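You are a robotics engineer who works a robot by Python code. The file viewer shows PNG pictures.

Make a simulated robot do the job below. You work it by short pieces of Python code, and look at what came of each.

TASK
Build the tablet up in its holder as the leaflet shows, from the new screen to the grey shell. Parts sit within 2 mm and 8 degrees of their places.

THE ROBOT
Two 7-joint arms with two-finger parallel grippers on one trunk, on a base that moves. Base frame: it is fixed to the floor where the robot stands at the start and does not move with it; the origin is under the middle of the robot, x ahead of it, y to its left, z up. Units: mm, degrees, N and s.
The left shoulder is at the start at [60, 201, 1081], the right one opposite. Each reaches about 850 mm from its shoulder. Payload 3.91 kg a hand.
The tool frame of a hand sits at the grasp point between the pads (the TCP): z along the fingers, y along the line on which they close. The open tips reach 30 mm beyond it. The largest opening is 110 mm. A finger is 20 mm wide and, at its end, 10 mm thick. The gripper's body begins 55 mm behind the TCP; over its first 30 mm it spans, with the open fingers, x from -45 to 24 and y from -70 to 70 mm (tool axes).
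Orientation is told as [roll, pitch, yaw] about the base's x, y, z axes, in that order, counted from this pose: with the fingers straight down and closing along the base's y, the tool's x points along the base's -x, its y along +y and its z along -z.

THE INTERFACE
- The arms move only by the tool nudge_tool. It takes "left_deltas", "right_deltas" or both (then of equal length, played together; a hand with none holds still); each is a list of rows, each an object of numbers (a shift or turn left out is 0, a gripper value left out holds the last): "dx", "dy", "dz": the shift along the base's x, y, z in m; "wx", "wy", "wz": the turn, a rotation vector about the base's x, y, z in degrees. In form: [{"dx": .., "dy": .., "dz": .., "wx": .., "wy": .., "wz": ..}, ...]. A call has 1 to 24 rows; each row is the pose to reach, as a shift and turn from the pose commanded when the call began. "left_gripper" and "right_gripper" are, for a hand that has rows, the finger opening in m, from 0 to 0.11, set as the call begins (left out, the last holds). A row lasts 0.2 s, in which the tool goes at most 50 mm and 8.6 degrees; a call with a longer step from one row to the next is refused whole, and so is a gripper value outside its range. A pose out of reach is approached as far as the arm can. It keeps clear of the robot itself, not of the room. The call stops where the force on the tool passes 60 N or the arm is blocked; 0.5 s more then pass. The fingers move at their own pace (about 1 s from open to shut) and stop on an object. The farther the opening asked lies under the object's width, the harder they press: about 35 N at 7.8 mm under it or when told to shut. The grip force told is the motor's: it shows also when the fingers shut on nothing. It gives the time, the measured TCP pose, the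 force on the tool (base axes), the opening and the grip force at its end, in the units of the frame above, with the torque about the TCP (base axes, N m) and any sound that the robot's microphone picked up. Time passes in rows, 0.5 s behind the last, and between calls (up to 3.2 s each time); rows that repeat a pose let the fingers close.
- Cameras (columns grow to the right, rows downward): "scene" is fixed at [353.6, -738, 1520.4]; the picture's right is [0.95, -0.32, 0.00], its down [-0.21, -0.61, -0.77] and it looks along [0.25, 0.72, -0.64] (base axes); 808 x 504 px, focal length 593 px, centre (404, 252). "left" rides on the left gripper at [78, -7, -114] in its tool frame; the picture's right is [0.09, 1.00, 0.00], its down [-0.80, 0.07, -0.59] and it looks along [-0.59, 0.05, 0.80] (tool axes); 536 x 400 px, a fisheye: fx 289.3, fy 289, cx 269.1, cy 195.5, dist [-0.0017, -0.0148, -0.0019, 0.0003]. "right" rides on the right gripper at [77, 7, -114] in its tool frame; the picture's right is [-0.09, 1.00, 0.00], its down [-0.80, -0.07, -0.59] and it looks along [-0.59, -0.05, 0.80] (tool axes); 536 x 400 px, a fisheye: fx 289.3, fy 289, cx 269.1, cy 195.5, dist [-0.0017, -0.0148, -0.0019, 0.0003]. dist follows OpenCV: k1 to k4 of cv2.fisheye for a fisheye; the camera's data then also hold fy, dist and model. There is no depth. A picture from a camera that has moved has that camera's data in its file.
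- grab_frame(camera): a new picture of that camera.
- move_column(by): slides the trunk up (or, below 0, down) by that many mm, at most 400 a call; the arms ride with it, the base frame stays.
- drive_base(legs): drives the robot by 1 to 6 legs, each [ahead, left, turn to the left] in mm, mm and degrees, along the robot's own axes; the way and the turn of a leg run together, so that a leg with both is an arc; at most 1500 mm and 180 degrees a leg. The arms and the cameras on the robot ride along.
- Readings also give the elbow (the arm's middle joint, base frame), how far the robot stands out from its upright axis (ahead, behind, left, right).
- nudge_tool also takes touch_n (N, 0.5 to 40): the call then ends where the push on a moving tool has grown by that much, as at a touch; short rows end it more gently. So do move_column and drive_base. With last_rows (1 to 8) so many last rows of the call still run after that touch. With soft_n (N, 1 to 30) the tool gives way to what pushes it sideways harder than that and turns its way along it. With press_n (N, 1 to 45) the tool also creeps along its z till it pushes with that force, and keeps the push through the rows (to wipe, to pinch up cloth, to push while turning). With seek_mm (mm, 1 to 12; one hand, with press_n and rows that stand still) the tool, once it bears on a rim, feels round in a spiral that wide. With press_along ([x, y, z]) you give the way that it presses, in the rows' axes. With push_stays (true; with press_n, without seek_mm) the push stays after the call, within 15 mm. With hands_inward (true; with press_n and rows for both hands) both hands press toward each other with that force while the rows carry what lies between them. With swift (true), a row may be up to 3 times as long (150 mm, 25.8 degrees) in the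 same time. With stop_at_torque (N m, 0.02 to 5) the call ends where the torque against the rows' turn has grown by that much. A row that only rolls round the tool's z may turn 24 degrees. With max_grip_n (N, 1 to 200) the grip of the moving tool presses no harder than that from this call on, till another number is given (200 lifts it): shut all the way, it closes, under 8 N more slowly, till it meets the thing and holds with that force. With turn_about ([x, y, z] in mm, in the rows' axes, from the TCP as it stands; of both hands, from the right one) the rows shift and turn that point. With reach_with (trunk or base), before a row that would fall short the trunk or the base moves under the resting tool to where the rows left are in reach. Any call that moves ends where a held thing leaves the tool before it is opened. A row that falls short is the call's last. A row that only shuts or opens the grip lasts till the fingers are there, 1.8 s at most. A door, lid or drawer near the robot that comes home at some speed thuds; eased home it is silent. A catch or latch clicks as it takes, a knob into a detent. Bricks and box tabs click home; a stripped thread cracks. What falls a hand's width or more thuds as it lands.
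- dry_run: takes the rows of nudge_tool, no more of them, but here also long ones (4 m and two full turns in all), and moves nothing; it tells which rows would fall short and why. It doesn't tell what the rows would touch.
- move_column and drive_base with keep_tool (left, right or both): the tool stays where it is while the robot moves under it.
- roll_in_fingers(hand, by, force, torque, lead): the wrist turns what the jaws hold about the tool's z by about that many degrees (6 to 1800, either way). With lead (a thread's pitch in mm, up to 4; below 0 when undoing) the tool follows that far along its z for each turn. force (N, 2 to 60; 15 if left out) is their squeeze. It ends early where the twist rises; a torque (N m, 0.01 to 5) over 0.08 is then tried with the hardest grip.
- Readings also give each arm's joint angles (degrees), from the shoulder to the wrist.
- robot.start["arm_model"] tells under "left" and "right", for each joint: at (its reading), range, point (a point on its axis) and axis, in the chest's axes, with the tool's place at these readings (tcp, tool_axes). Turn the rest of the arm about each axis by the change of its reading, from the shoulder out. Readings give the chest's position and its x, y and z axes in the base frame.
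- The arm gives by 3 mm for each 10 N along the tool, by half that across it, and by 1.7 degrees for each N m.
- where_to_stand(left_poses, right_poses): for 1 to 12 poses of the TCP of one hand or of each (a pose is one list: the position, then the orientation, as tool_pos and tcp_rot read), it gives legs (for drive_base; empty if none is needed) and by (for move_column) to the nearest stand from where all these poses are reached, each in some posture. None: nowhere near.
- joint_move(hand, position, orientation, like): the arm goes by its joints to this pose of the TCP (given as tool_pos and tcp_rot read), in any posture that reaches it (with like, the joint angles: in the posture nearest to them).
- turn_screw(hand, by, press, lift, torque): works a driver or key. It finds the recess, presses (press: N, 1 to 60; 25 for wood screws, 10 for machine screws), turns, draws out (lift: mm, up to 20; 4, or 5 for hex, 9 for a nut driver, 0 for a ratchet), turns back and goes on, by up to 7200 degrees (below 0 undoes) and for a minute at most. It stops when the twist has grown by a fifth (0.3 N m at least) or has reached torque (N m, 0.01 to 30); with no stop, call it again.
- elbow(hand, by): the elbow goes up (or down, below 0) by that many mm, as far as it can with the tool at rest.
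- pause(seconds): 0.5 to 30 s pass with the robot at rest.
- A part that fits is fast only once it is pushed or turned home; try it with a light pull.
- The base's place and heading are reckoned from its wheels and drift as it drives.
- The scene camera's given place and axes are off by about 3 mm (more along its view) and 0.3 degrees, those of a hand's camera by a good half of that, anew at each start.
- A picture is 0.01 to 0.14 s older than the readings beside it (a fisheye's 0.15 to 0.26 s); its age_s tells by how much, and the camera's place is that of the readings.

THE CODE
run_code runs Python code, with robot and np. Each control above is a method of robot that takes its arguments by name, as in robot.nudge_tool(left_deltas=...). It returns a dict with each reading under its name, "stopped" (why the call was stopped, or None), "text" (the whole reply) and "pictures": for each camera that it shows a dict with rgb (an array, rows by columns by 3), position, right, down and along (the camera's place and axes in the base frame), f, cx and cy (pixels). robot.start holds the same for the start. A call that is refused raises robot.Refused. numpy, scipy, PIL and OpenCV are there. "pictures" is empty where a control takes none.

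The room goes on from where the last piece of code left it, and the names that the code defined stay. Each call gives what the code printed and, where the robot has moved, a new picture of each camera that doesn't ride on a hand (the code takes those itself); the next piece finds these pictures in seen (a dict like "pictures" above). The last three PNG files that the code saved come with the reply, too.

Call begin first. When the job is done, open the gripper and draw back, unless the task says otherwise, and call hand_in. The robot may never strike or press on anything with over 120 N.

Request:
begin()

```text
The code runs in /workdir/runs/start0.
t: 0.0
left_tool_pos: [450.7, 145.3, 1097.0]
left_tcp_rot: [0.0, 0.0, 0.1]
left_wrist_force: [-0.6, -0.4, 0.1]
left_ft_torque: [0.02, 0.01, 0.03]
left_opening: 109.9
left_finger_force: 0.0
left_joint angles: [-18.7, 21.5, -0.5, 92.1, -19.7, 73.7, 25.0]
left_elbow: [178.9, 273.9, 1390.9]
right_tool_pos: [349.5, -141.7, 1100.4]
right_tcp_rot: [-0.1, 0.1, 0.0]
right_wrist_force: [-0.2, -0.2, -1.2]
right_ft_torque: [-0.03, 0.0, 0.0]
right_opening: 109.9
right_finger_force: 0.0
right_joint angles: [-22.1, 7.1, 3.0, 110.7, -19.4, 72.0, 32.8]
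right_elbow: [99.9, -303.0, 1401.7]
trunk travel left (down, up): [-525.0, 65.0]
robot x, y, heading: [-1.4, 0.5, 0.0]
stands out: [501.0, 287.0, 341.0, 374.0]
chest position: [1.9, 0.2, 1081.7]
chest axes: [[1.0, 0.0, -0.0015], [0.0, 1.0, 0.0001], [0.0015, -0.0001, 1.0]]
at 0 s; pictures: scene
```

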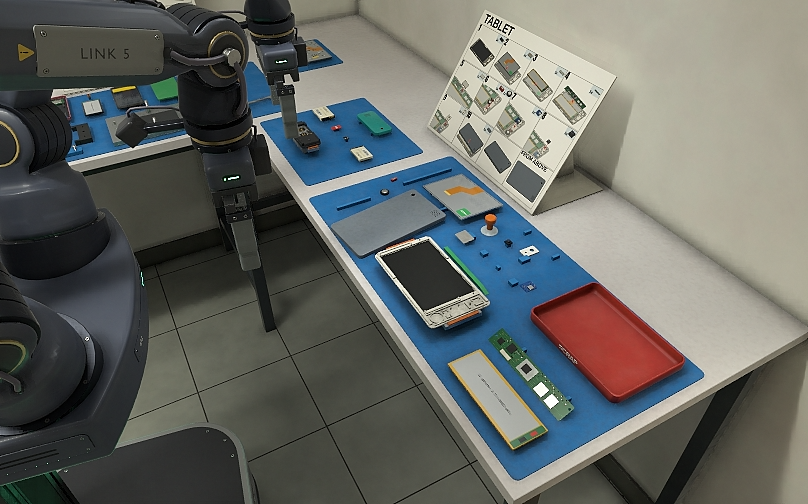

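```python
from PIL import Image
import cv2, json
print(robot.start.keys())
print(robot.start['arm_model'])
s=robot.start['pictures']['scene']
print({k:v for k,v in s.items() if k!='rgb'})
Image.fromarray(s['rgb']).crop((290,0,720,500)).resize((1290,1500),Image.LANCZOS).save('a.png')
for c in ['left','right']:
    r=robot.grab_frame(camera=c)
    p=r['pictures'][c]
    print({k:v for k,v in p.items() if k!='rgb'})
    Image.fromarray(p['rgb']).resize((1072,800),Image.LANCZOS).save(c+'.png')
print(r['text'])
```

```text
dict_keys(['stopped', 'text', 't', 'left_tool_pos', 'left_tcp_rot', 'left_wrist_force', 'left_ft_torque', 'left_opening', 'left_finger_force', 'left_joint angles', 'left_elbow', 'right_tool_pos', 'right_tcp_rot', 'right_wrist_force', 'right_ft_torque', 'right_opening', 'right_finger_force', 'right_joint angles', 'right_elbow', 'trunk travel left (down, up)', 'robot x, y, heading', 'stands out', 'chest position', 'chest axes', 'pictures', 'arm_model'])
{'left': {'at': [-18.66, 21.55, -0.51, 92.15, -19.66, 73.71, 24.96], 'range': [[-129.0, 129.0], [-84.0, 118.0], [-147.0, 147.0], [2.0, 152.0], [-164.0, 164.0], [-115.0, 115.0], [-172.0, 172.0]], 'point': [[58.6, 146.3, -150.9], [58.4, 201.5, 0.3], [93.5, 222.6, 93.0], [175.5, 272.0, 309.4], [262.5, 231.5, 281.6], [447.2, 145.6, 222.5], [447.4, 145.6, 152.5]], 'axis': [[-0.0014, 0.343, 0.9394], [0.3204, 0.89, -0.3245], [-0.3466, -0.2086, -0.9145], [0.3126, 0.8936, -0.3223], [-0.8708, 0.4051, 0.2786], [0.422, 0.9066, 0.0008], [-0.0021, 0.0001, 1.0]], 'slides': [False, False, False, False, False, False, False], 'tcp': [447.7, 145.6, 17.5], 'tool_axes': [[-1.0, 0.0, -0.0021], [0.0, 1.0, -0.0001], [0.0021, -0.0001, -1.0]]}, 'right': {'at': [-22.11, 7.07, 3.04, 110.72, -19.45, 72.03, 32.79], 'range': [[-129.0, 129.0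], [-84.0, 118.0], [-147.0, 147.0], [2.0, 152.0], [-164.0, 164.0], [-115.0, 115.0], [-172.0, 172.0]], 'point': [[58.6, -146.2, -150.9], [58.4, -201.3, 0.3], [69.8, -231.4, 96.5], [96.5, -301.6, 320.9], [176.4, -250.2, 290.2], [346.2, -140.9, 225.1], [346.3, -140.9, 155.1]], 'axis': [[0.0014, 0.3428, -0.9394], [-0.3768, 0.8703, 0.3171], [0.1127, -0.2967, 0.9483], [-0.425, 0.8483, 0.3159], [0.8002, 0.5152, -0.3069], [-0.5416, 0.8406, -0.001], [0.0019, 0.0, -1.0]], 'slides': [False, False, False, False, False, False, False], 'tcp': [346.6, -140.9, 20.1], 'tool_axes': [[-1.0, -0.0001, -0.0019], [-0.0001, 1.0, 0.0], [0.0019, 0.0, -1.0]]}}
{'position': array([ 353.6, -738. , 1520.4]), 'right': array([ 0.9467, -0.3221,  0.    ]), 'down': array([-0.2073, -0.6094, -0.7653]), 'along': array([ 0.2465,  0.7245, -0.6437]), 'f': 592.7, 'cx': 404.0, 'cy': 252.0, 'age_s': 0.1}
{'position': array([ 373. ,  139.2, 1210. ]), 'right': array([-8.730e-02,  9.962e-01,  6.000e-04]), 'down': array([0.801 , 0.0699, 0.5946]), 'along': array([ 0.5923,  0.0524, -0.804 ]), 'f': 289.3, 'cx': 269.1, 'cy': 195.5, 'fy': 289.0, 'dist': array([-0.0017, -0.0148, -0.0019,  0.0003]), 'model': 'fisheye', 'age_s': 0.169}
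{'position': array([ 274.3, -133.1, 1215.6]), 'right': array([ 0.0871,  0.9962, -0.001 ]), 'down': array([ 0.8009, -0.0694,  0.5948]), 'along': array([ 0.5924, -0.0527, -0.8038]), 'f': 289.3, 'cx': 269.1, 'cy': 195.5, 'fy': 289.0, 'dist': array([-0.0017, -0.0148, -0.0019,  0.0003]), 'model': 'fisheye', 'age_s': 0.231}
taken
at 0 s; pictures: a.png, left.png, right.png
```

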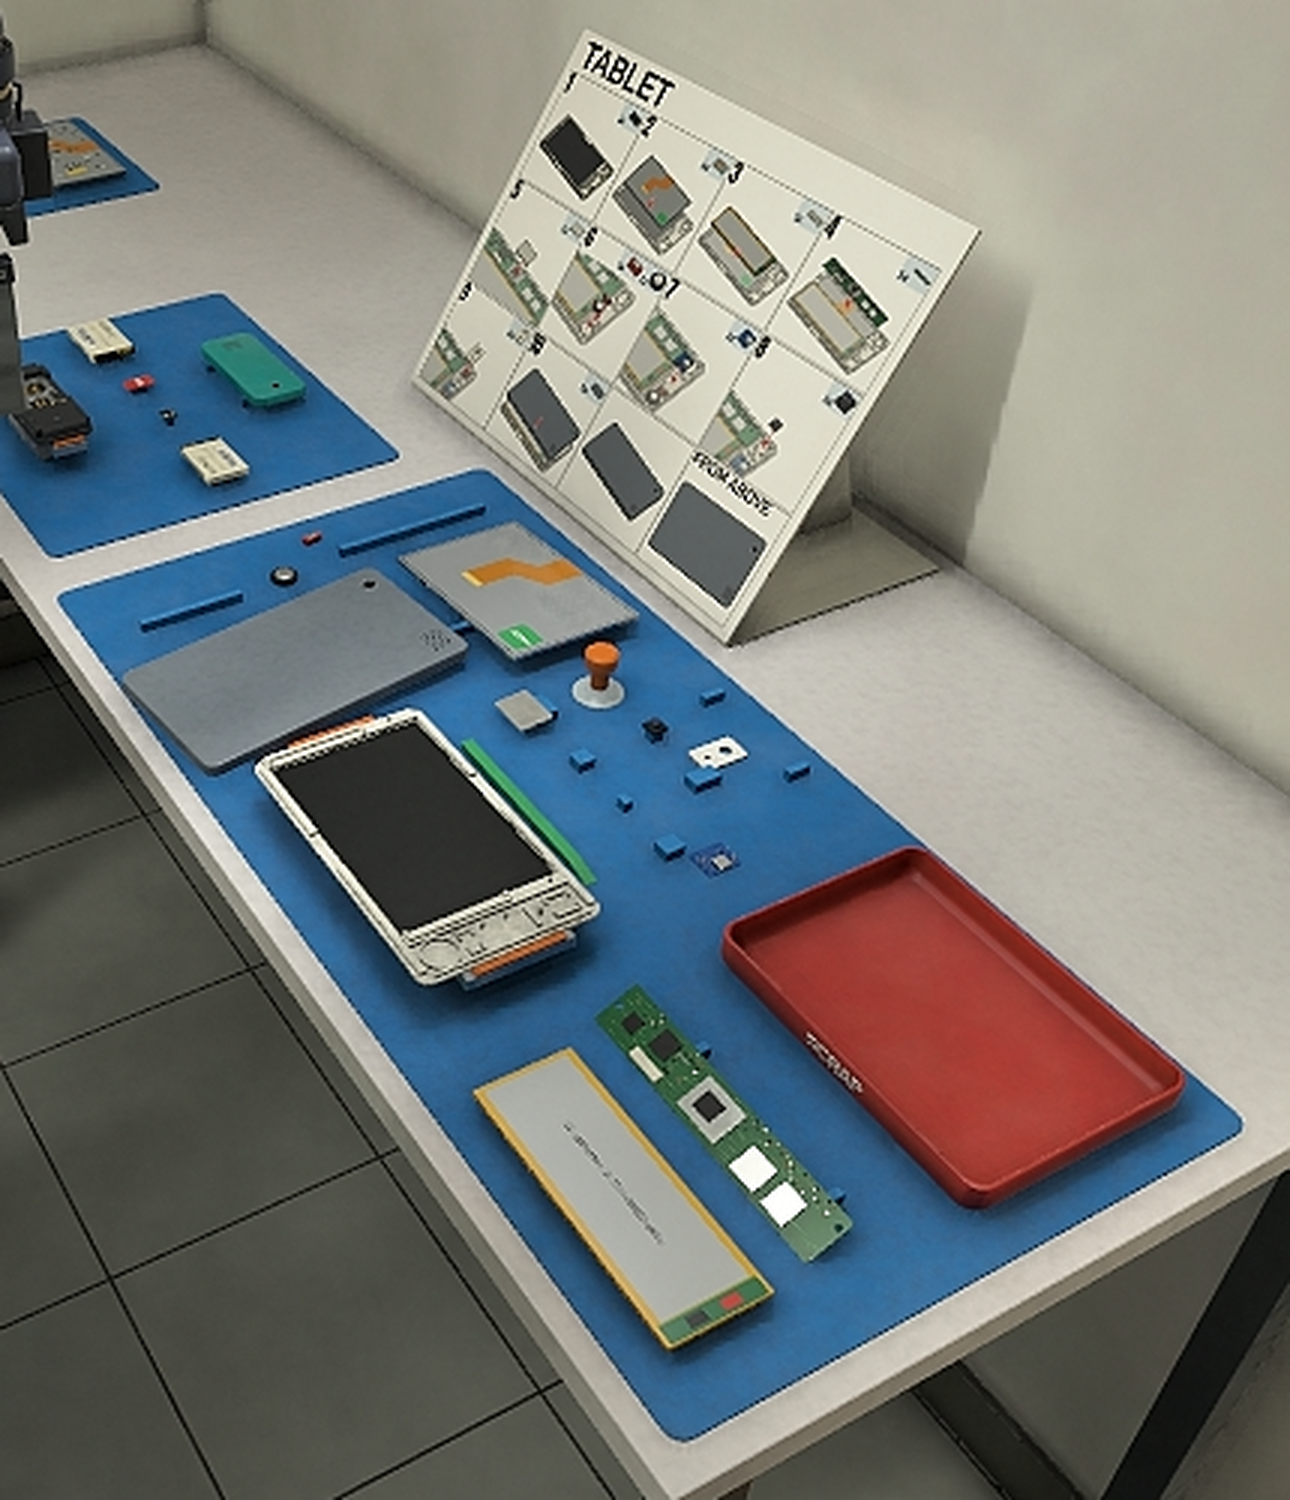

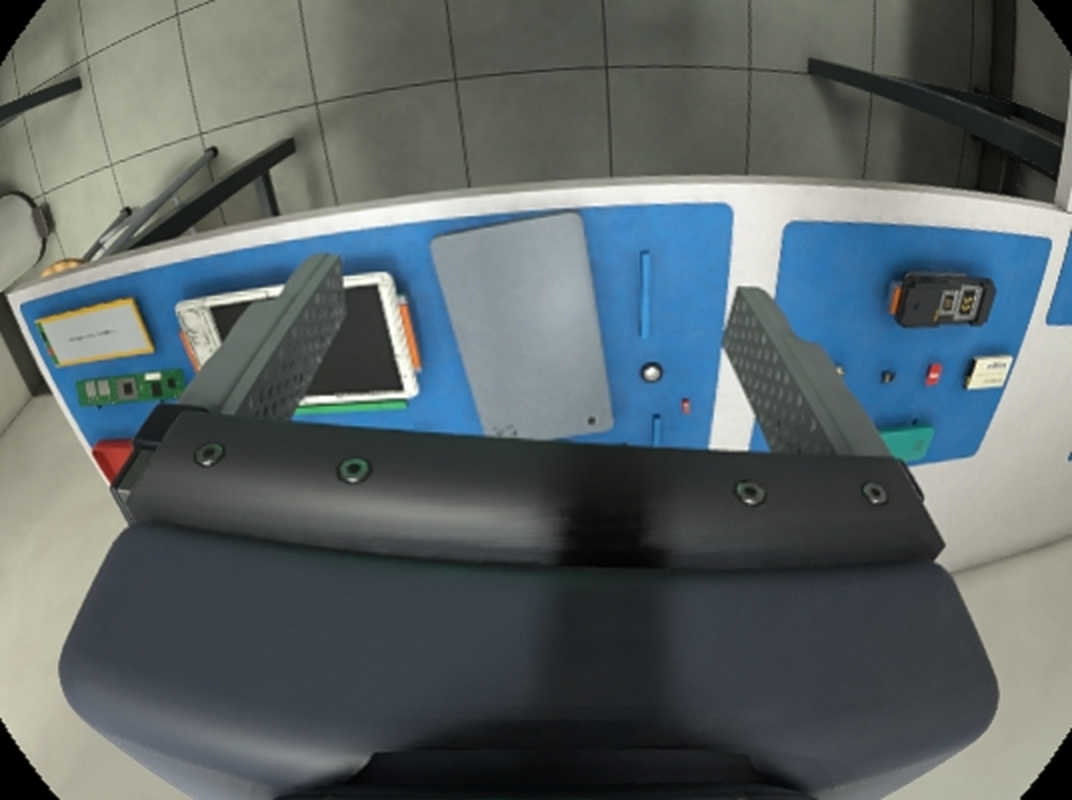

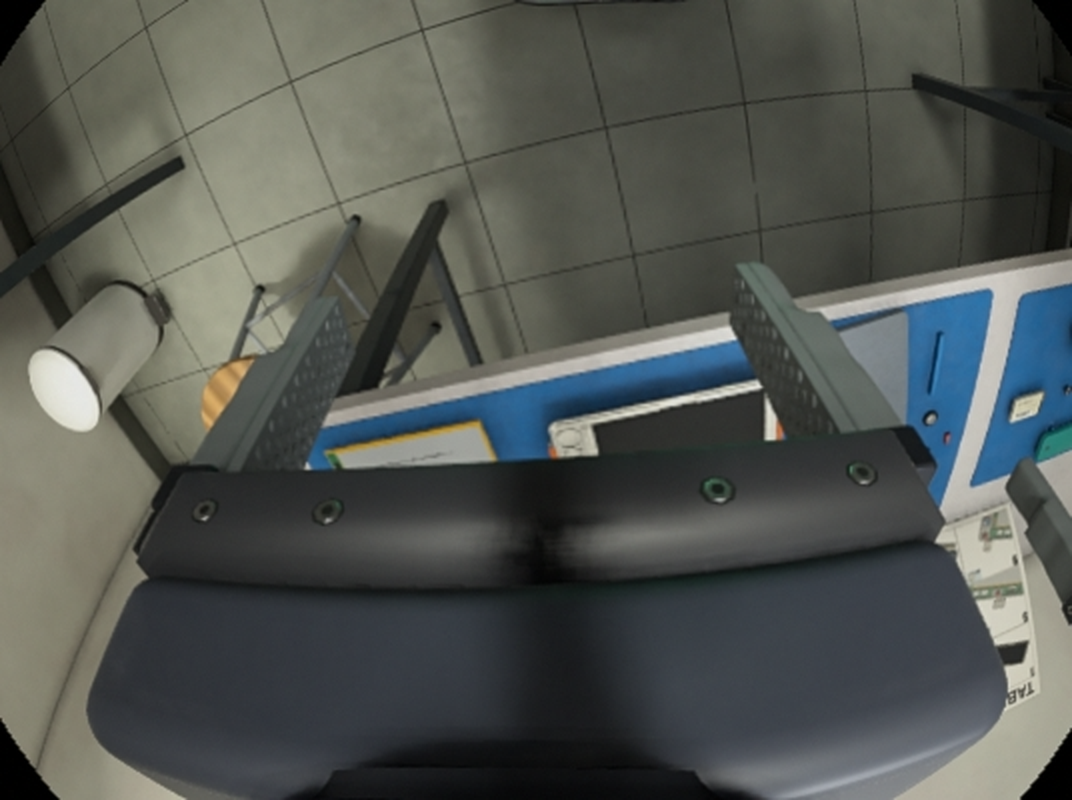

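```python
from scipy.spatial.transform import Rotation as Rot
def ray(p,u,v):
    if p.get('model')=='fisheye':
        x=(u-p['cx'])/p['f']; y=(v-p['cy'])/p['fy']
        rd=np.hypot(x,y); k=p['dist']; th=rd
        for _ in range(20):
            th=rd/(1+k[0]*th**2+k[1]*th**4+k[2]*th**6+k[3]*th**8)
        s=np.sin(th)/max(rd,1e-9)
        d=np.array([x*s,y*s,np.cos(th)])
    else:
        d=np.array([(u-p['cx'])/p['f'],(v-p['cy'])/p['f'],1.]); d/=np.linalg.norm(d)
    w=d[0]*np.array(p['right'])+d[1]*np.array(p['down'])+d[2]*np.array(p['along'])
    return np.array(p['position'],float),w/np.linalg.norm(w)
def proj(p,P):
    P=np.asarray(P,float)-np.array(p['position'])
    x=P@np.array(p['right']);y=P@np.array(p['down']);z=P@np.array(p['along'])
    if p.get('model')=='fisheye':
        r=np.hypot(x,y); th=np.arctan2(r,z); k=p['dist']
        rd=th*(1+k[0]*th**2+k[1]*th**4+k[2]*th**6+k[3]*th**8)
        s=rd/np.maximum(r,1e-9)
        return np.stack([p['cx']+p['f']*x*s,p['cy']+p['fy']*y*s],-1)
    return np.stack([p['cx']+p['f']*x/z,p['cy']+p['f']*y/z],-1)
def onz(p,u,v,z):
    o,d=ray(p,u,v); return o+d*(z-o[2])/d[2]
def tri(obs):
    A=np.zeros((3,3));b=np.zeros(3);R=[]
    for p,u,v in obs:
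        o,d=ray(p,u,v);M=np.eye(3)-np.outer(d,d);A+=M;b+=M@o;R.append((o,M))
    X=np.linalg.solve(A,b)
    return X,[float(np.linalg.norm(M@(X-o))) for o,M in R]
def plane_view(p,O,U,V,w,h,s):
    # O: top-left point, U right, V down (unit), w,h in mm, s px/mm
    a,b=np.meshgrid((np.arange(int(w*s))+.5)/s,(np.arange(int(h*s))+.5)/s)
    P=np.array(O)+a[...,None]*np.array(U)+b[...,None]*np.array(V)
    uv=proj(p,P).astype(np.float32)
    return cv2.remap(p['rgb'],uv[...,0],uv[...,1],cv2.INTER_CUBIC)
def ortho(p,x0,x1,y0,y1,z,s=4,grid=10,name=None):
    # picture up = +x, picture right = -y
    im=plane_view(p,[x1,y1,z],[0,-1,0],[-1,0,0],y1-y0,x1-x0,s).copy()
    if grid:
        for x in np.arange(np.ceil(x0/grid)*grid,x1,grid):
            r=int((x1-x)*s); cv2.line(im,(0,r),(10,r),(255,255,0),1); cv2.putText(im,'%d'%x,(12,r+4),0,0.4,(255,255,0),1)
        for y in np.arange(np.ceil(y0/grid)*grid,y1,grid):
            c=int((y1-y)*s); cv2.line(im,(c,0),(c,10),(255,255,0),1); cv2.putText(im,'%d'%y,(c-12,22),0,0.4,(255,255,0),1)
    if name: Image.fromarray(im).save(name)
    return im
def grab(c): return robot.grab_frame(camera=c)['pictures'][c]
pl=grab('left');pr=grab('right');ps=s
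print(tri([(ps,309,198),(pl,732/2,204/2),(pr,992/2,290/2)]))
print(tri([(ps,290+283/3,576/3),(pl,652/2,372/2),(pr,930/2,418/2)]))
print(tri([(ps,290+370/3,583/3),(pl,591/2,421/2)]))
```

```text
(array([490.44573656, 294.95776121, 806.27159156]), [4.47389436673097, 5.2326040354742975, 0.7759311911161375])
(array([646.80149509, 262.1936729 , 807.58174254]), [3.7304601639581723, 5.014095800379955, 1.3515235734000424])
(array([694.99044559, 215.07089997, 819.93035429]), [4.8156855382693555, 4.8156855382692125])
at 0 s; pictures: none, as the robot has not moved
```

```python
im=ortho(ps,420,1050,-560,420,806,s=1.4,grid=50,name='a.png')
for uv in [(428,128),(533,214)]: print(onz(ps,*uv,805))
A=onz(ps,428,128,805);B=onz(ps,533,214,805)
# top corners: lie in plane through AB, perpendicular edges
U=(B-A)/np.linalg.norm(B-A)
for uv,C in [((485,10),A),((617,77),B)]:
    o,d=ray(ps,*uv); t=((C-o)@U)/(d@U); print(o+t*d)
```

```text
[839.12945961 503.10437166 805.        ]
[914.04654248  96.30435193 805.        ]
[ 981.64199839  529.34975799 1068.68260951]
[1061.28609194  123.42027375 1064.13178598]
at 0 s; pictures: a.png
```

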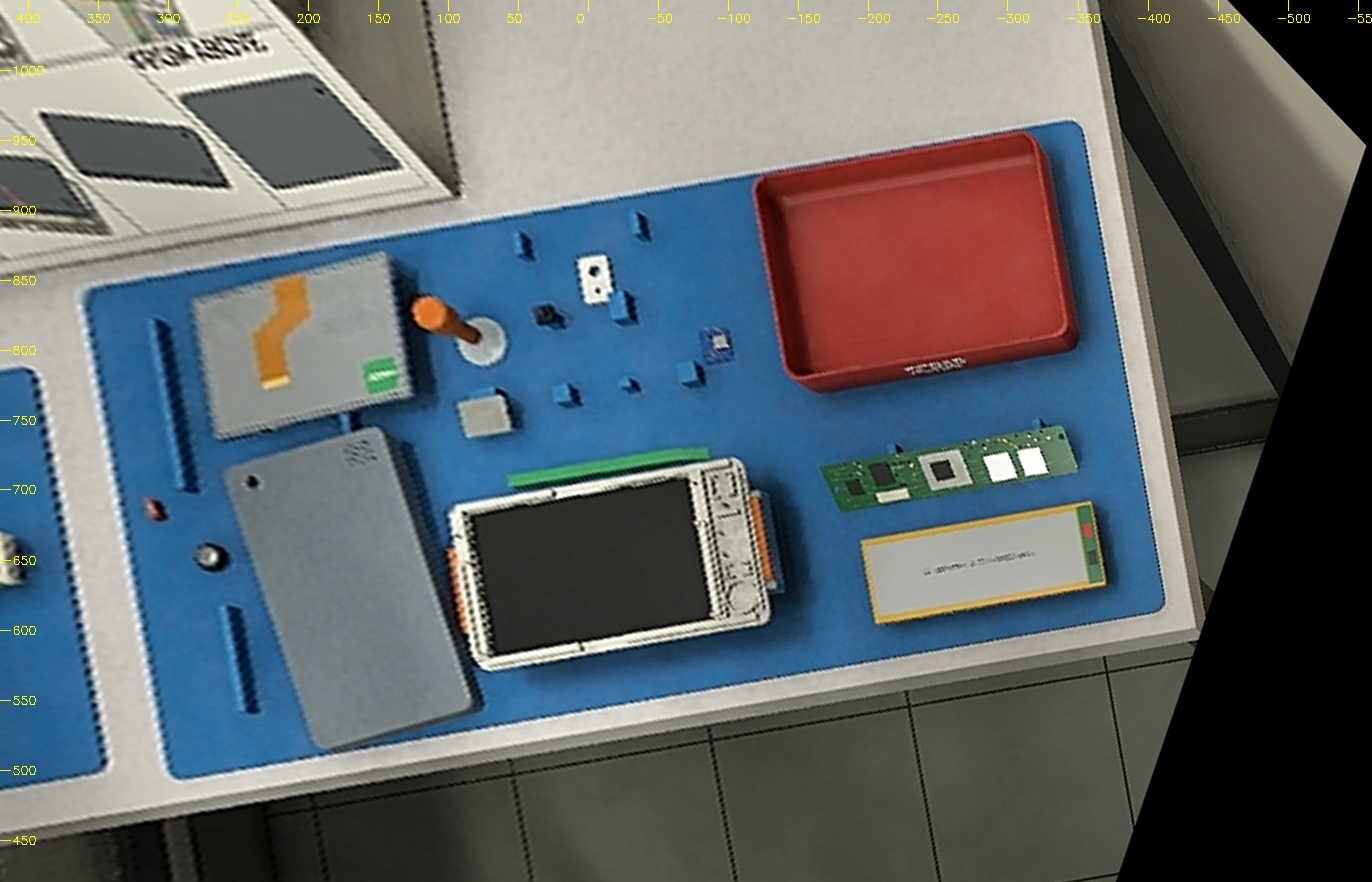

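```python
for z in (250,300,350): print(onz(ps,235,440,z), onz(ps,255,500,z))
r=robot.drive_base(legs=[[120,-15,9.4]])
print(r['text'])
```

```text
[225.77558093 154.90860588 250.        ] [250.49390695 -12.48649923 250.        ]
[230.80645384 119.76579237 300.        ] [254.55192384 -41.04102933 300.        ]
[235.83732676  84.62297885 350.        ] [258.60994073 -69.59555943 350.        ]
t: 1.6
left_tool_pos: [541.6, 212.9, 1096.7]
left_tcp_rot: [0.0, 0.1, 9.4]
left_wrist_force: [-0.4, -0.2, -0.4]
left_ft_torque: [-0.04, 0.01, -0.01]
left_opening: 109.9
left_finger_force: 0.0
left_joint angles: [-18.6, 21.6, -0.5, 92.0, -19.6, 73.8, 24.9]
left_elbow: [250.6, 291.7, 1388.1]
right_tool_pos: [487.2, -86.6, 1099.8]
right_tcp_rot: [0.0, 0.1, 9.3]
right_wrist_force: [-0.8, -0.5, 0.6]
right_ft_torque: [0.0, 0.02, 0.01]
right_opening: 109.9
right_finger_force: 0.2
right_joint angles: [-22.1, 7.2, 3.0, 110.6, -19.4, 72.1, 32.8]
right_elbow: [264.6, -285.9, 1400.3]
trunk travel left (down, up): [-525.0, 65.0]
robot x, y, heading: [120.0, -3.1, 9.4]
stands out: [502.0, 287.0, 341.0, 373.0]
chest position: [122.2, -4.9, 1081.1]
chest axes: [[0.9865, 0.1638, -0.002], [-0.1638, 0.9865, 0.0001], [0.002, 0.0003, 1.0]]
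at 2 s; pictures: scene
```

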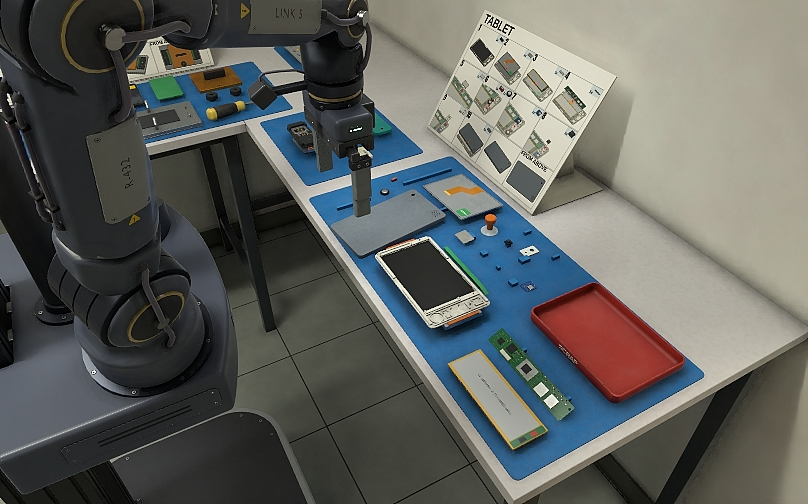

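```python
R0=np.diag([-1.,1,-1])
S={}
def upd(r):
    S.update({k:v for k,v in r.items() if k not in('pictures',)}); return r
upd(r)
def Rm(rpy): return Rot.from_euler('xyz',rpy,degrees=True).as_matrix()@R0
def pose(h): return np.array(S[h+'_tool_pos'],float),Rm(S[h+'_tcp_rot'])
def brief(h,r=None):
    r=r or S
    print(h,'pos',r[h+'_tool_pos'],'rot',r[h+'_tcp_rot'],'F',r[h+'_wrist_force'],'T',r[h+'_ft_torque'],'open',r[h+'_opening'],'grip',r[h+'_finger_force'],'stop',r.get('stopped'))
    for l in r['text'].split('\n'):
        if any(w in l.lower() for w in('sound','heard','click','thud','short','microphone')): print('   !',l)
def mkrows(d,w,n,hold=0):
    rows=[]
    for i in list(range(1,n+1))+[n]*hold:
        f=i/n
        rows.append(dict(dx=d[0]*f/1000,dy=d[1]*f/1000,dz=d[2]*f/1000,wx=w[0]*f,wy=w[1]*f,wz=w[2]*f))
    return rows
def nudge(h,rows,g=None,**kw):
    a={h+'_deltas':rows}
    if g is not None: a[h+'_gripper']=g/1000
    return upd(robot.nudge_tool(**a,**kw))
def rel(h,d=(0,0,0),w=(0,0,0),g=None,step=35,astep=7,hold=0,q=False,**kw):
    d=np.array(d,float);w=np.array(w,float)
    n=max(1,int(np.ceil(max(np.linalg.norm(d)/step,np.linalg.norm(w)/astep))))
    k=int(np.ceil((n+hold)/24))
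    for i in range(k):
        r=nudge(h,mkrows(d/k,w/k,int(np.ceil(n/k)),hold if i==k-1 else 0),g,**kw)
        if r['stopped']: break
    if not q or r['stopped']: brief(h,r)
    return r
def goto(h,P,rpy=None,g=None,fix=0,**kw):
    for i in range(1+fix):
        p,R=pose(h)
        Rt=R if rpy is None else (rpy if np.shape(rpy)==(3,3) else Rm(rpy))
        rpy=Rt
        w=Rot.from_matrix(Rt@R.T).as_rotvec(degrees=True)
        if i>0 and np.linalg.norm(np.array(P)-p)<0.25 and np.linalg.norm(w)<0.15: break
        r=rel(h,np.array(P)-p,w,g if i==0 else None,**kw)
        if r['stopped']: break
    return r
def dry(h,P,rpy):
    p,R=pose(h); Rt=rpy if np.shape(rpy)==(3,3) else Rm(rpy)
    w=Rot.from_matrix(Rt@R.T).as_rotvec(degrees=True)
    print(robot.dry_run(**{h+'_deltas':mkrows(np.array(P)-p,w,6)})['text'])
def show(p,name,k=2,box=None,rot=True):
    im=Image.fromarray(p['rgb'])
    if box: im=im.crop(box)
    im=im.resize((int(im.width*k),int(im.height*k)),Image.LANCZOS)
    if rot: im=im.rotate(180)
    im.save(name)
dry('left',[850,295,1040],[0,-45,10])
```

```text
every row is in reach
at 2 s; pictures: scene
```

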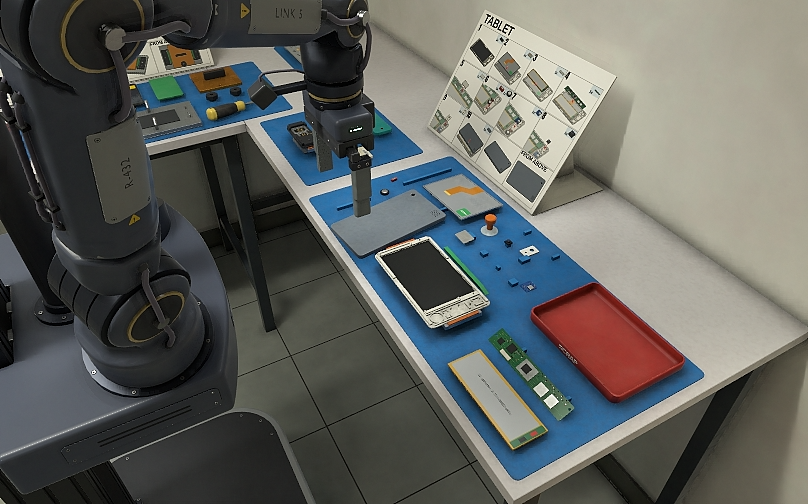

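```python
print(Rm([0,-45,10])[:,2])
goto('left',[860,297,1045],[0,-45,10])
p=grab('left'); show(p,'a.png',2.5); L1=p
```

```text
[ 0.69636424  0.1227878  -0.70710678]
left pos [855.1, 294.8, 1043.5] rot [-0.1, -44.6, 10.0] F [0.1, 0.1, -0.2] T [0.02, -0.01, 0.02] open 109.9 grip 0.0 stop None
at 5 s; pictures: scene, a.png
```

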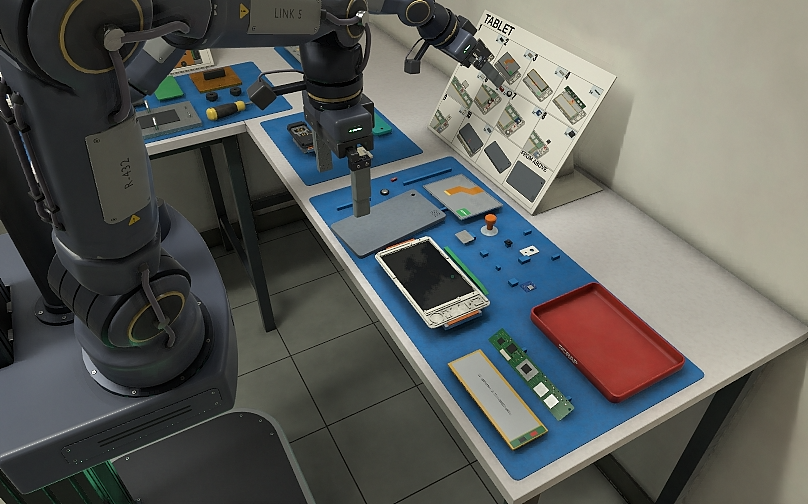

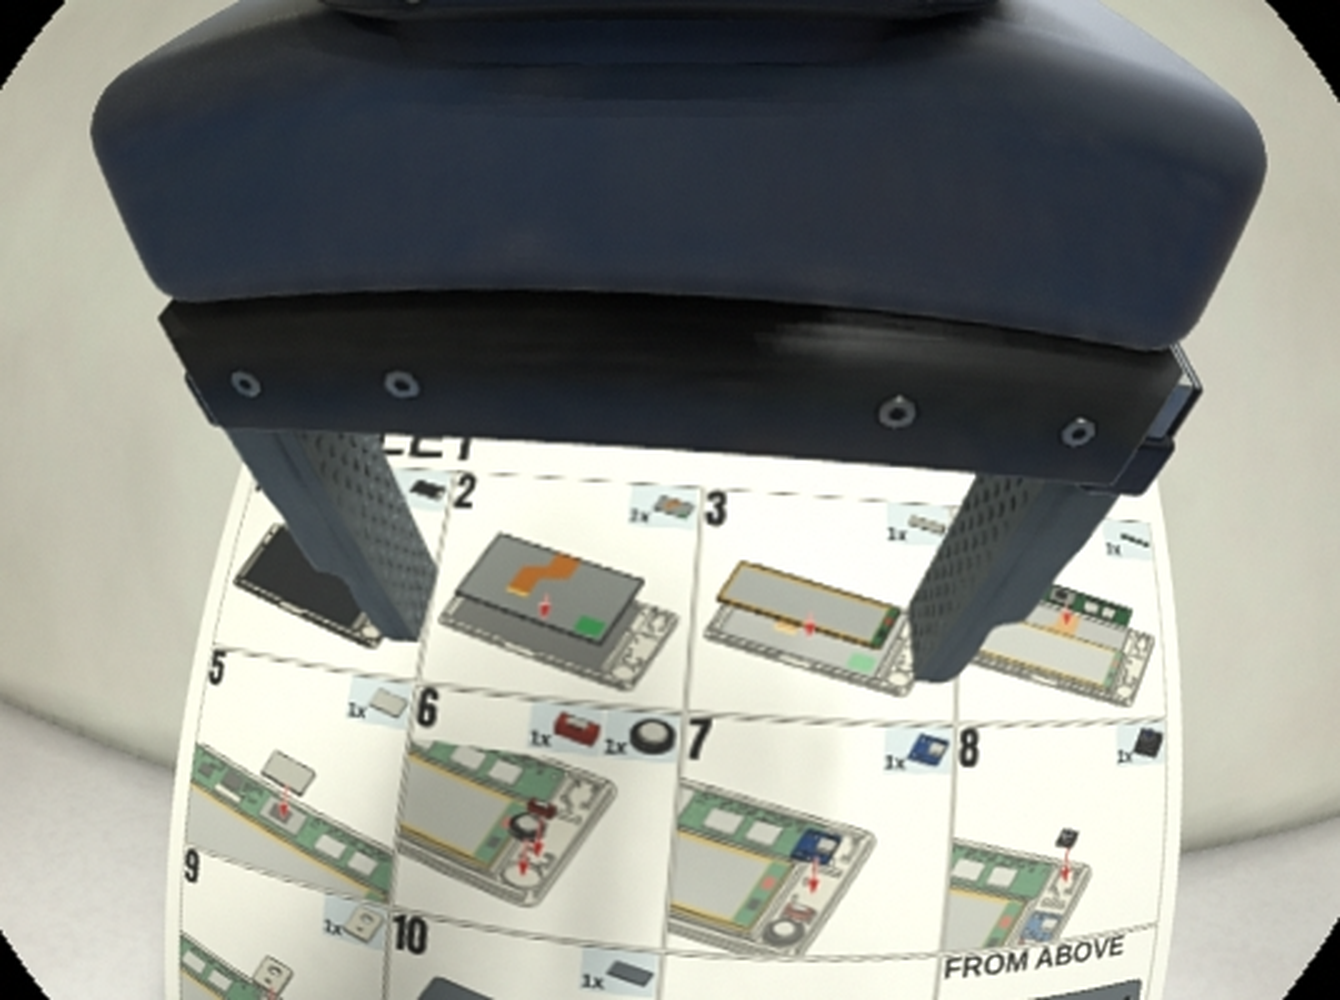

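```python
r=upd(robot.pause(seconds=0.5)); brief('left')
L1=grab('left')
def un(u,v,k=2.5): return (536-u/k-.5,400-v/k-.5)
pts=[((465,492),(290+650/3,125/3)),((715,508),(290+735/3,173/3)),((427,707),(290+592/3,238/3)),((698,740),(290+674/3,288/3)),((969,748),(290+763/3,346/3)),((216,668),(290+517/3,190/3)),((192,866),(290+466/3,292/3))]
X=[]
for a,b in pts:
    x,e=tri([(L1,*un(*a)),(ps,*b)]);print(x.round(1),np.round(e,1));X.append(x)
X=np.array(X);c=X.mean(0);n=np.linalg.svd(X-c)[2][2];n*=np.sign(n[2]);print(c,n,(A-c)@n,(B-c)@n)
```

```text
left pos [855.3, 294.8, 1043.6] rot [-0.1, -44.6, 10.0] F [0.6, -0.3, -0.2] T [0.01, -0.03, -0.01] open 109.9 grip 0.0 stop None
[ 984.8  413.1 1031.1] [4.9 4.9]
[ 998.1  310.8 1032.6] [4.5 4.5]
[938.5 402.4 955.9] [4.3 4.3]
[954.8 302.3 957. ] [5.5 5.5]
[970.5 203.  958. ] [5. 5.]
[922.6 505.6 954.3] [4.7 4.7]
[866.8 474.3 893.3] [3.6 3.6]
[948.01529903 373.07587904 968.88088003] [-0.80050164 -0.13452333  0.58403818] -26.04126326105116 -31.288416672784866
at 5 s; pictures: scene
```

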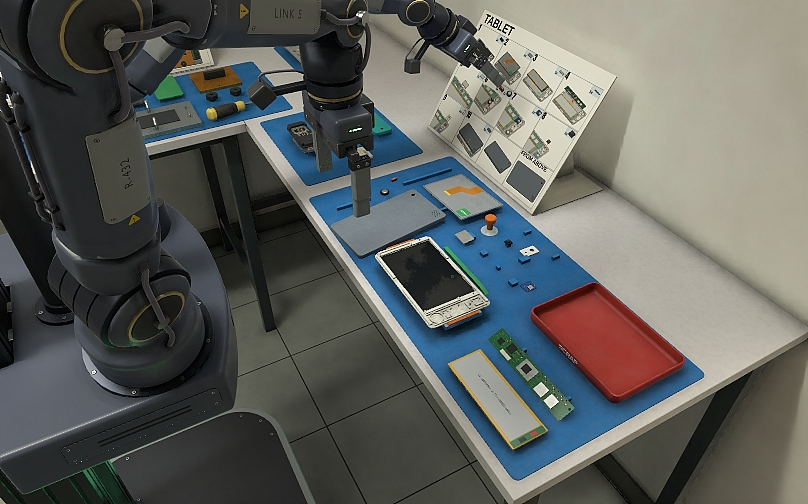

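```python
Lc=np.array([955,302,957.]);Ln=np.array([-0.855,-0.15,0.497]);Ln/=np.linalg.norm(Ln)
LU=np.array([0.173,-0.985,0]);LV=np.cross(LU,Ln);LV*=-np.sign(LV[2]);LV/=np.linalg.norm(LV)
camL=np.array([78,-7,-114.]);camR=np.array([77,7,-114.])
PAN={}
def panel(i,j,dist=192):
    C=Lc+LU*((j-2)*101+45)+LV*((i-1)*88+35)
    R=Rm([0,-45,10])
    goto('left',C+Ln*dist-R@camL,R,q=True)
    p=grab('left');PAN[i,j]=p
    return plane_view(p,C-LU*65-LV*58,LU,LV,130,116,5.5)
ims=[panel(0,j) for j in range(4)]
brief('left')
Image.fromarray(np.vstack([np.hstack(ims[:2]),np.hstack(ims[2:])])).save('a.png')
```

```text
left pos [917.7, 354.8, 1065.4] rot [-0.1, -45.9, 10.0] F [0.7, 0.1, 0.2] T [-0.02, 0.02, 0.0] open 109.9 grip 0.1 stop None
   ! left hand out of reach, approached as far as the arm can: row 2 (row 2: joint 4 at its end (1 is at the shoulder); short by 35.0 mm and 0.0 degrees)
at 9 s; pictures: scene, a.png
```

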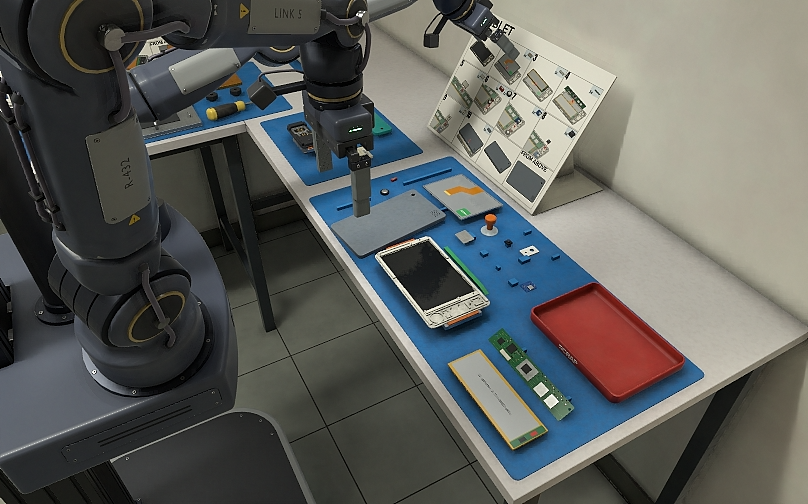

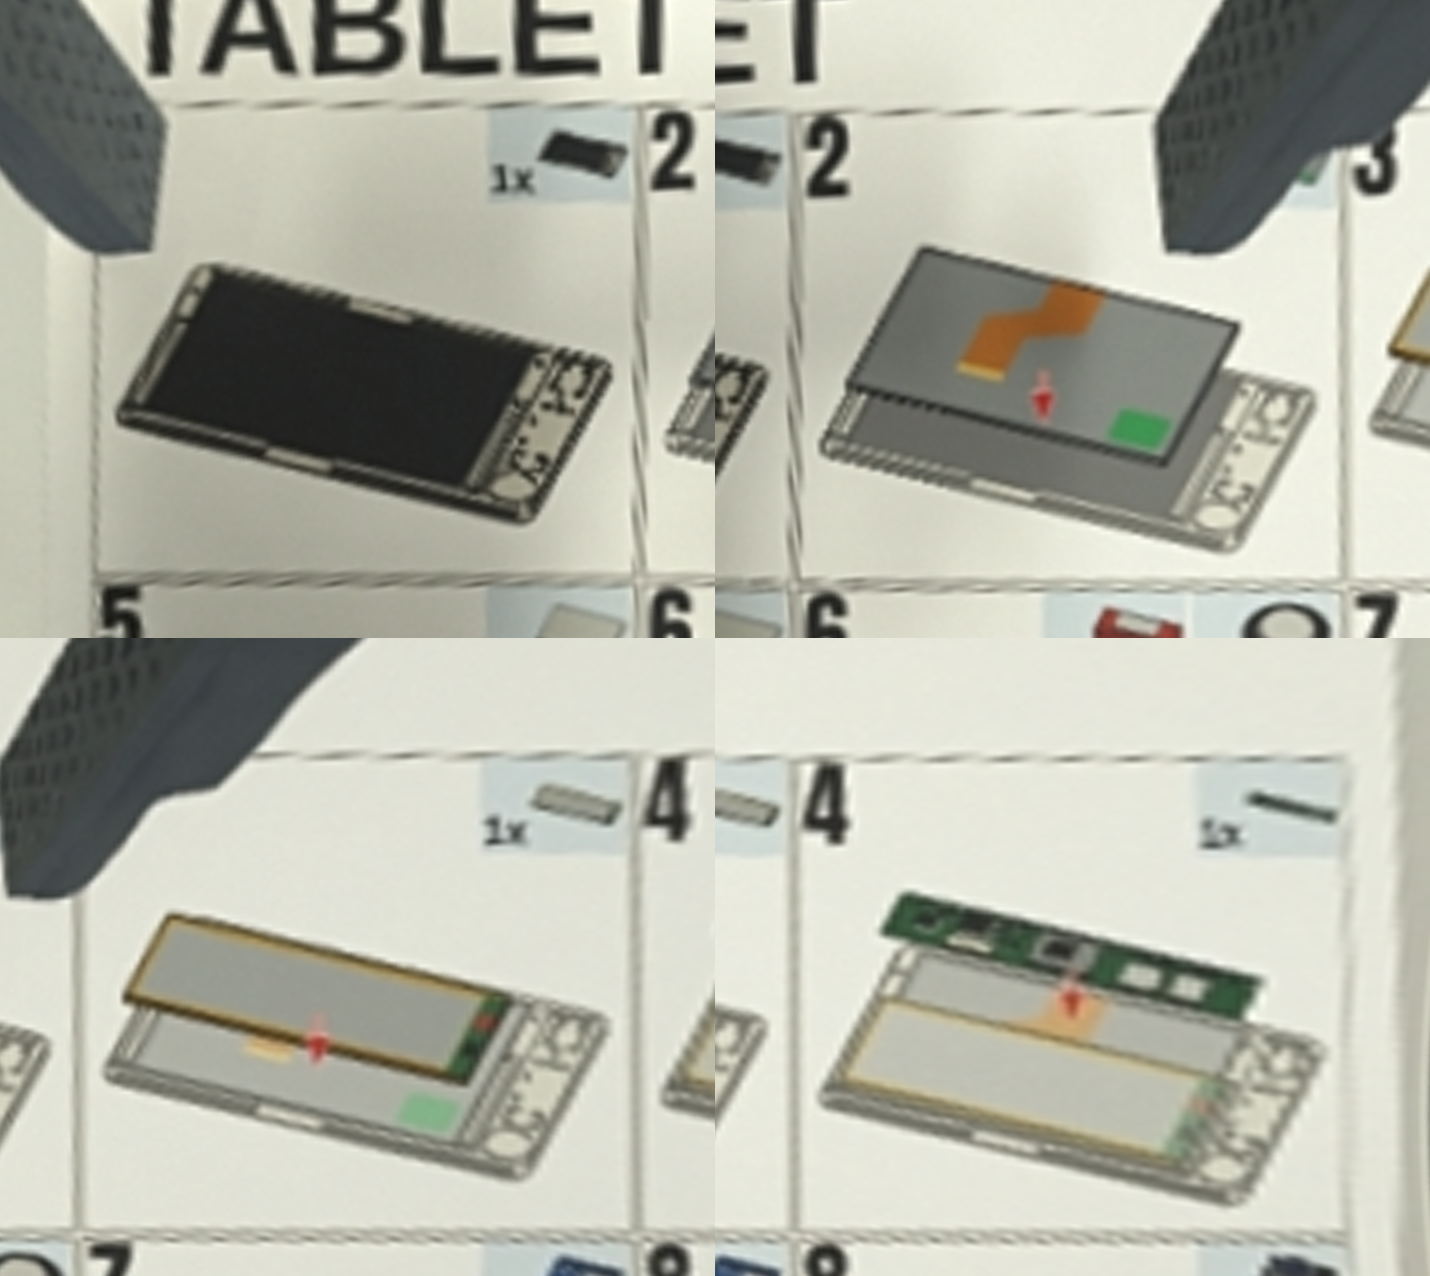

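```python
goto('left',[720,300,1065],[0,-45,10])
r=upd(robot.drive_base(legs=[[110,0,0]])); print(r['text'])
```

```text
left pos [716.3, 302.6, 1065.5] rot [0.3, -45.1, 10.1] F [0.7, 0.2, -1.0] T [0.03, -0.02, -0.01] open 109.9 grip 0.0 stop None
t: 12.8
left_tool_pos: [830.7, 318.7, 1065.4]
left_tcp_rot: [-0.1, -44.6, 10.1]
left_wrist_force: [0.0, 0.7, 0.5]
left_ft_torque: [0.0, -0.01, 0.03]
left_opening: 109.9
left_finger_force: 0.0
left_joint angles: [-17.4, 31.4, -16.3, 91.6, -39.9, 17.4, 33.3]
left_elbow: [415.3, 297.1, 1369.2]
right_tool_pos: [600.8, -69.6, 1098.4]
right_tcp_rot: [0.0, 0.2, 9.1]
right_wrist_force: [0.1, -0.8, 0.3]
right_ft_torque: [-0.04, 0.02, 0.01]
right_opening: 109.9
right_finger_force: 0.1
right_joint angles: [-22.1, 7.1, 3.0, 110.6, -19.4, 72.2, 32.8]
right_elbow: [380.0, -265.9, 1400.6]
trunk travel left (down, up): [-524.0, 66.0]
robot x, y, heading: [230.3, 12.1, 9.1]
stands out: [669.0, 287.0, 310.0, 373.0]
chest position: [233.4, 13.4, 1079.8]
chest axes: [[0.987, 0.1606, -0.0023], [-0.1606, 0.987, 0.0], [0.0023, 0.0004, 1.0]]
at 13 s; pictures: scene
```

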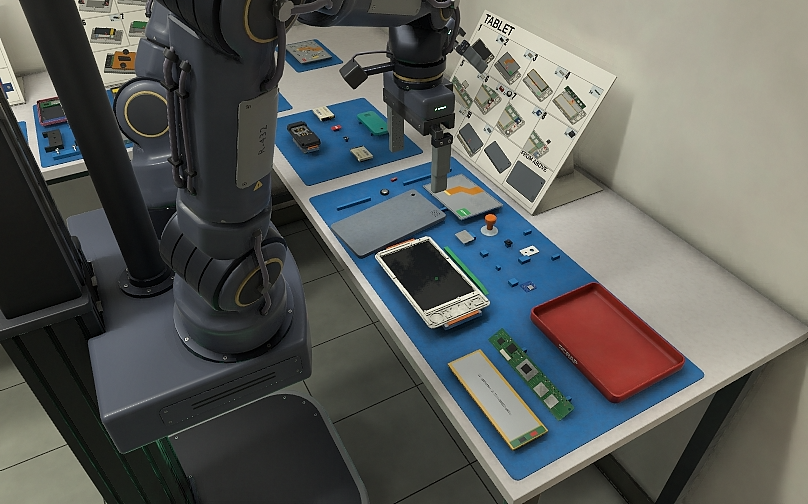

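```python
goto('right',[600,-230,1098],[0,0,9.2])
def quad(ims,name): Image.fromarray(np.vstack([np.hstack(ims[:2]),np.hstack(ims[2:])])).save(name)
ims=[panel(1,j,186) for j in range(4)]; brief('left'); quad(ims,'a.png')
ims=[panel(2,j,190) for j in (3,2,1,0)][::-1]; brief('left'); quad(ims,'b.png')
```

```text
right pos [596.7, -228.2, 1100.9] rot [0.0, 0.1, 9.3] F [-0.4, -0.5, 0.0] T [0.0, 0.0, 0.04] open 109.9 grip 0.2 stop None
left pos [935.9, 154.1, 996.8] rot [-0.4, -44.8, 10.4] F [0.0, 0.3, -0.6] T [-0.01, -0.02, 0.02] open 109.9 grip 0.2 stop None
left pos [834.3, 449.1, 919.1] rot [-0.2, -44.8, 10.1] F [1.3, 0.3, -0.5] T [-0.04, 0.0, 0.03] open 109.9 grip 0.0 stop None
at 25 s; pictures: scene, a.png, b.png
```

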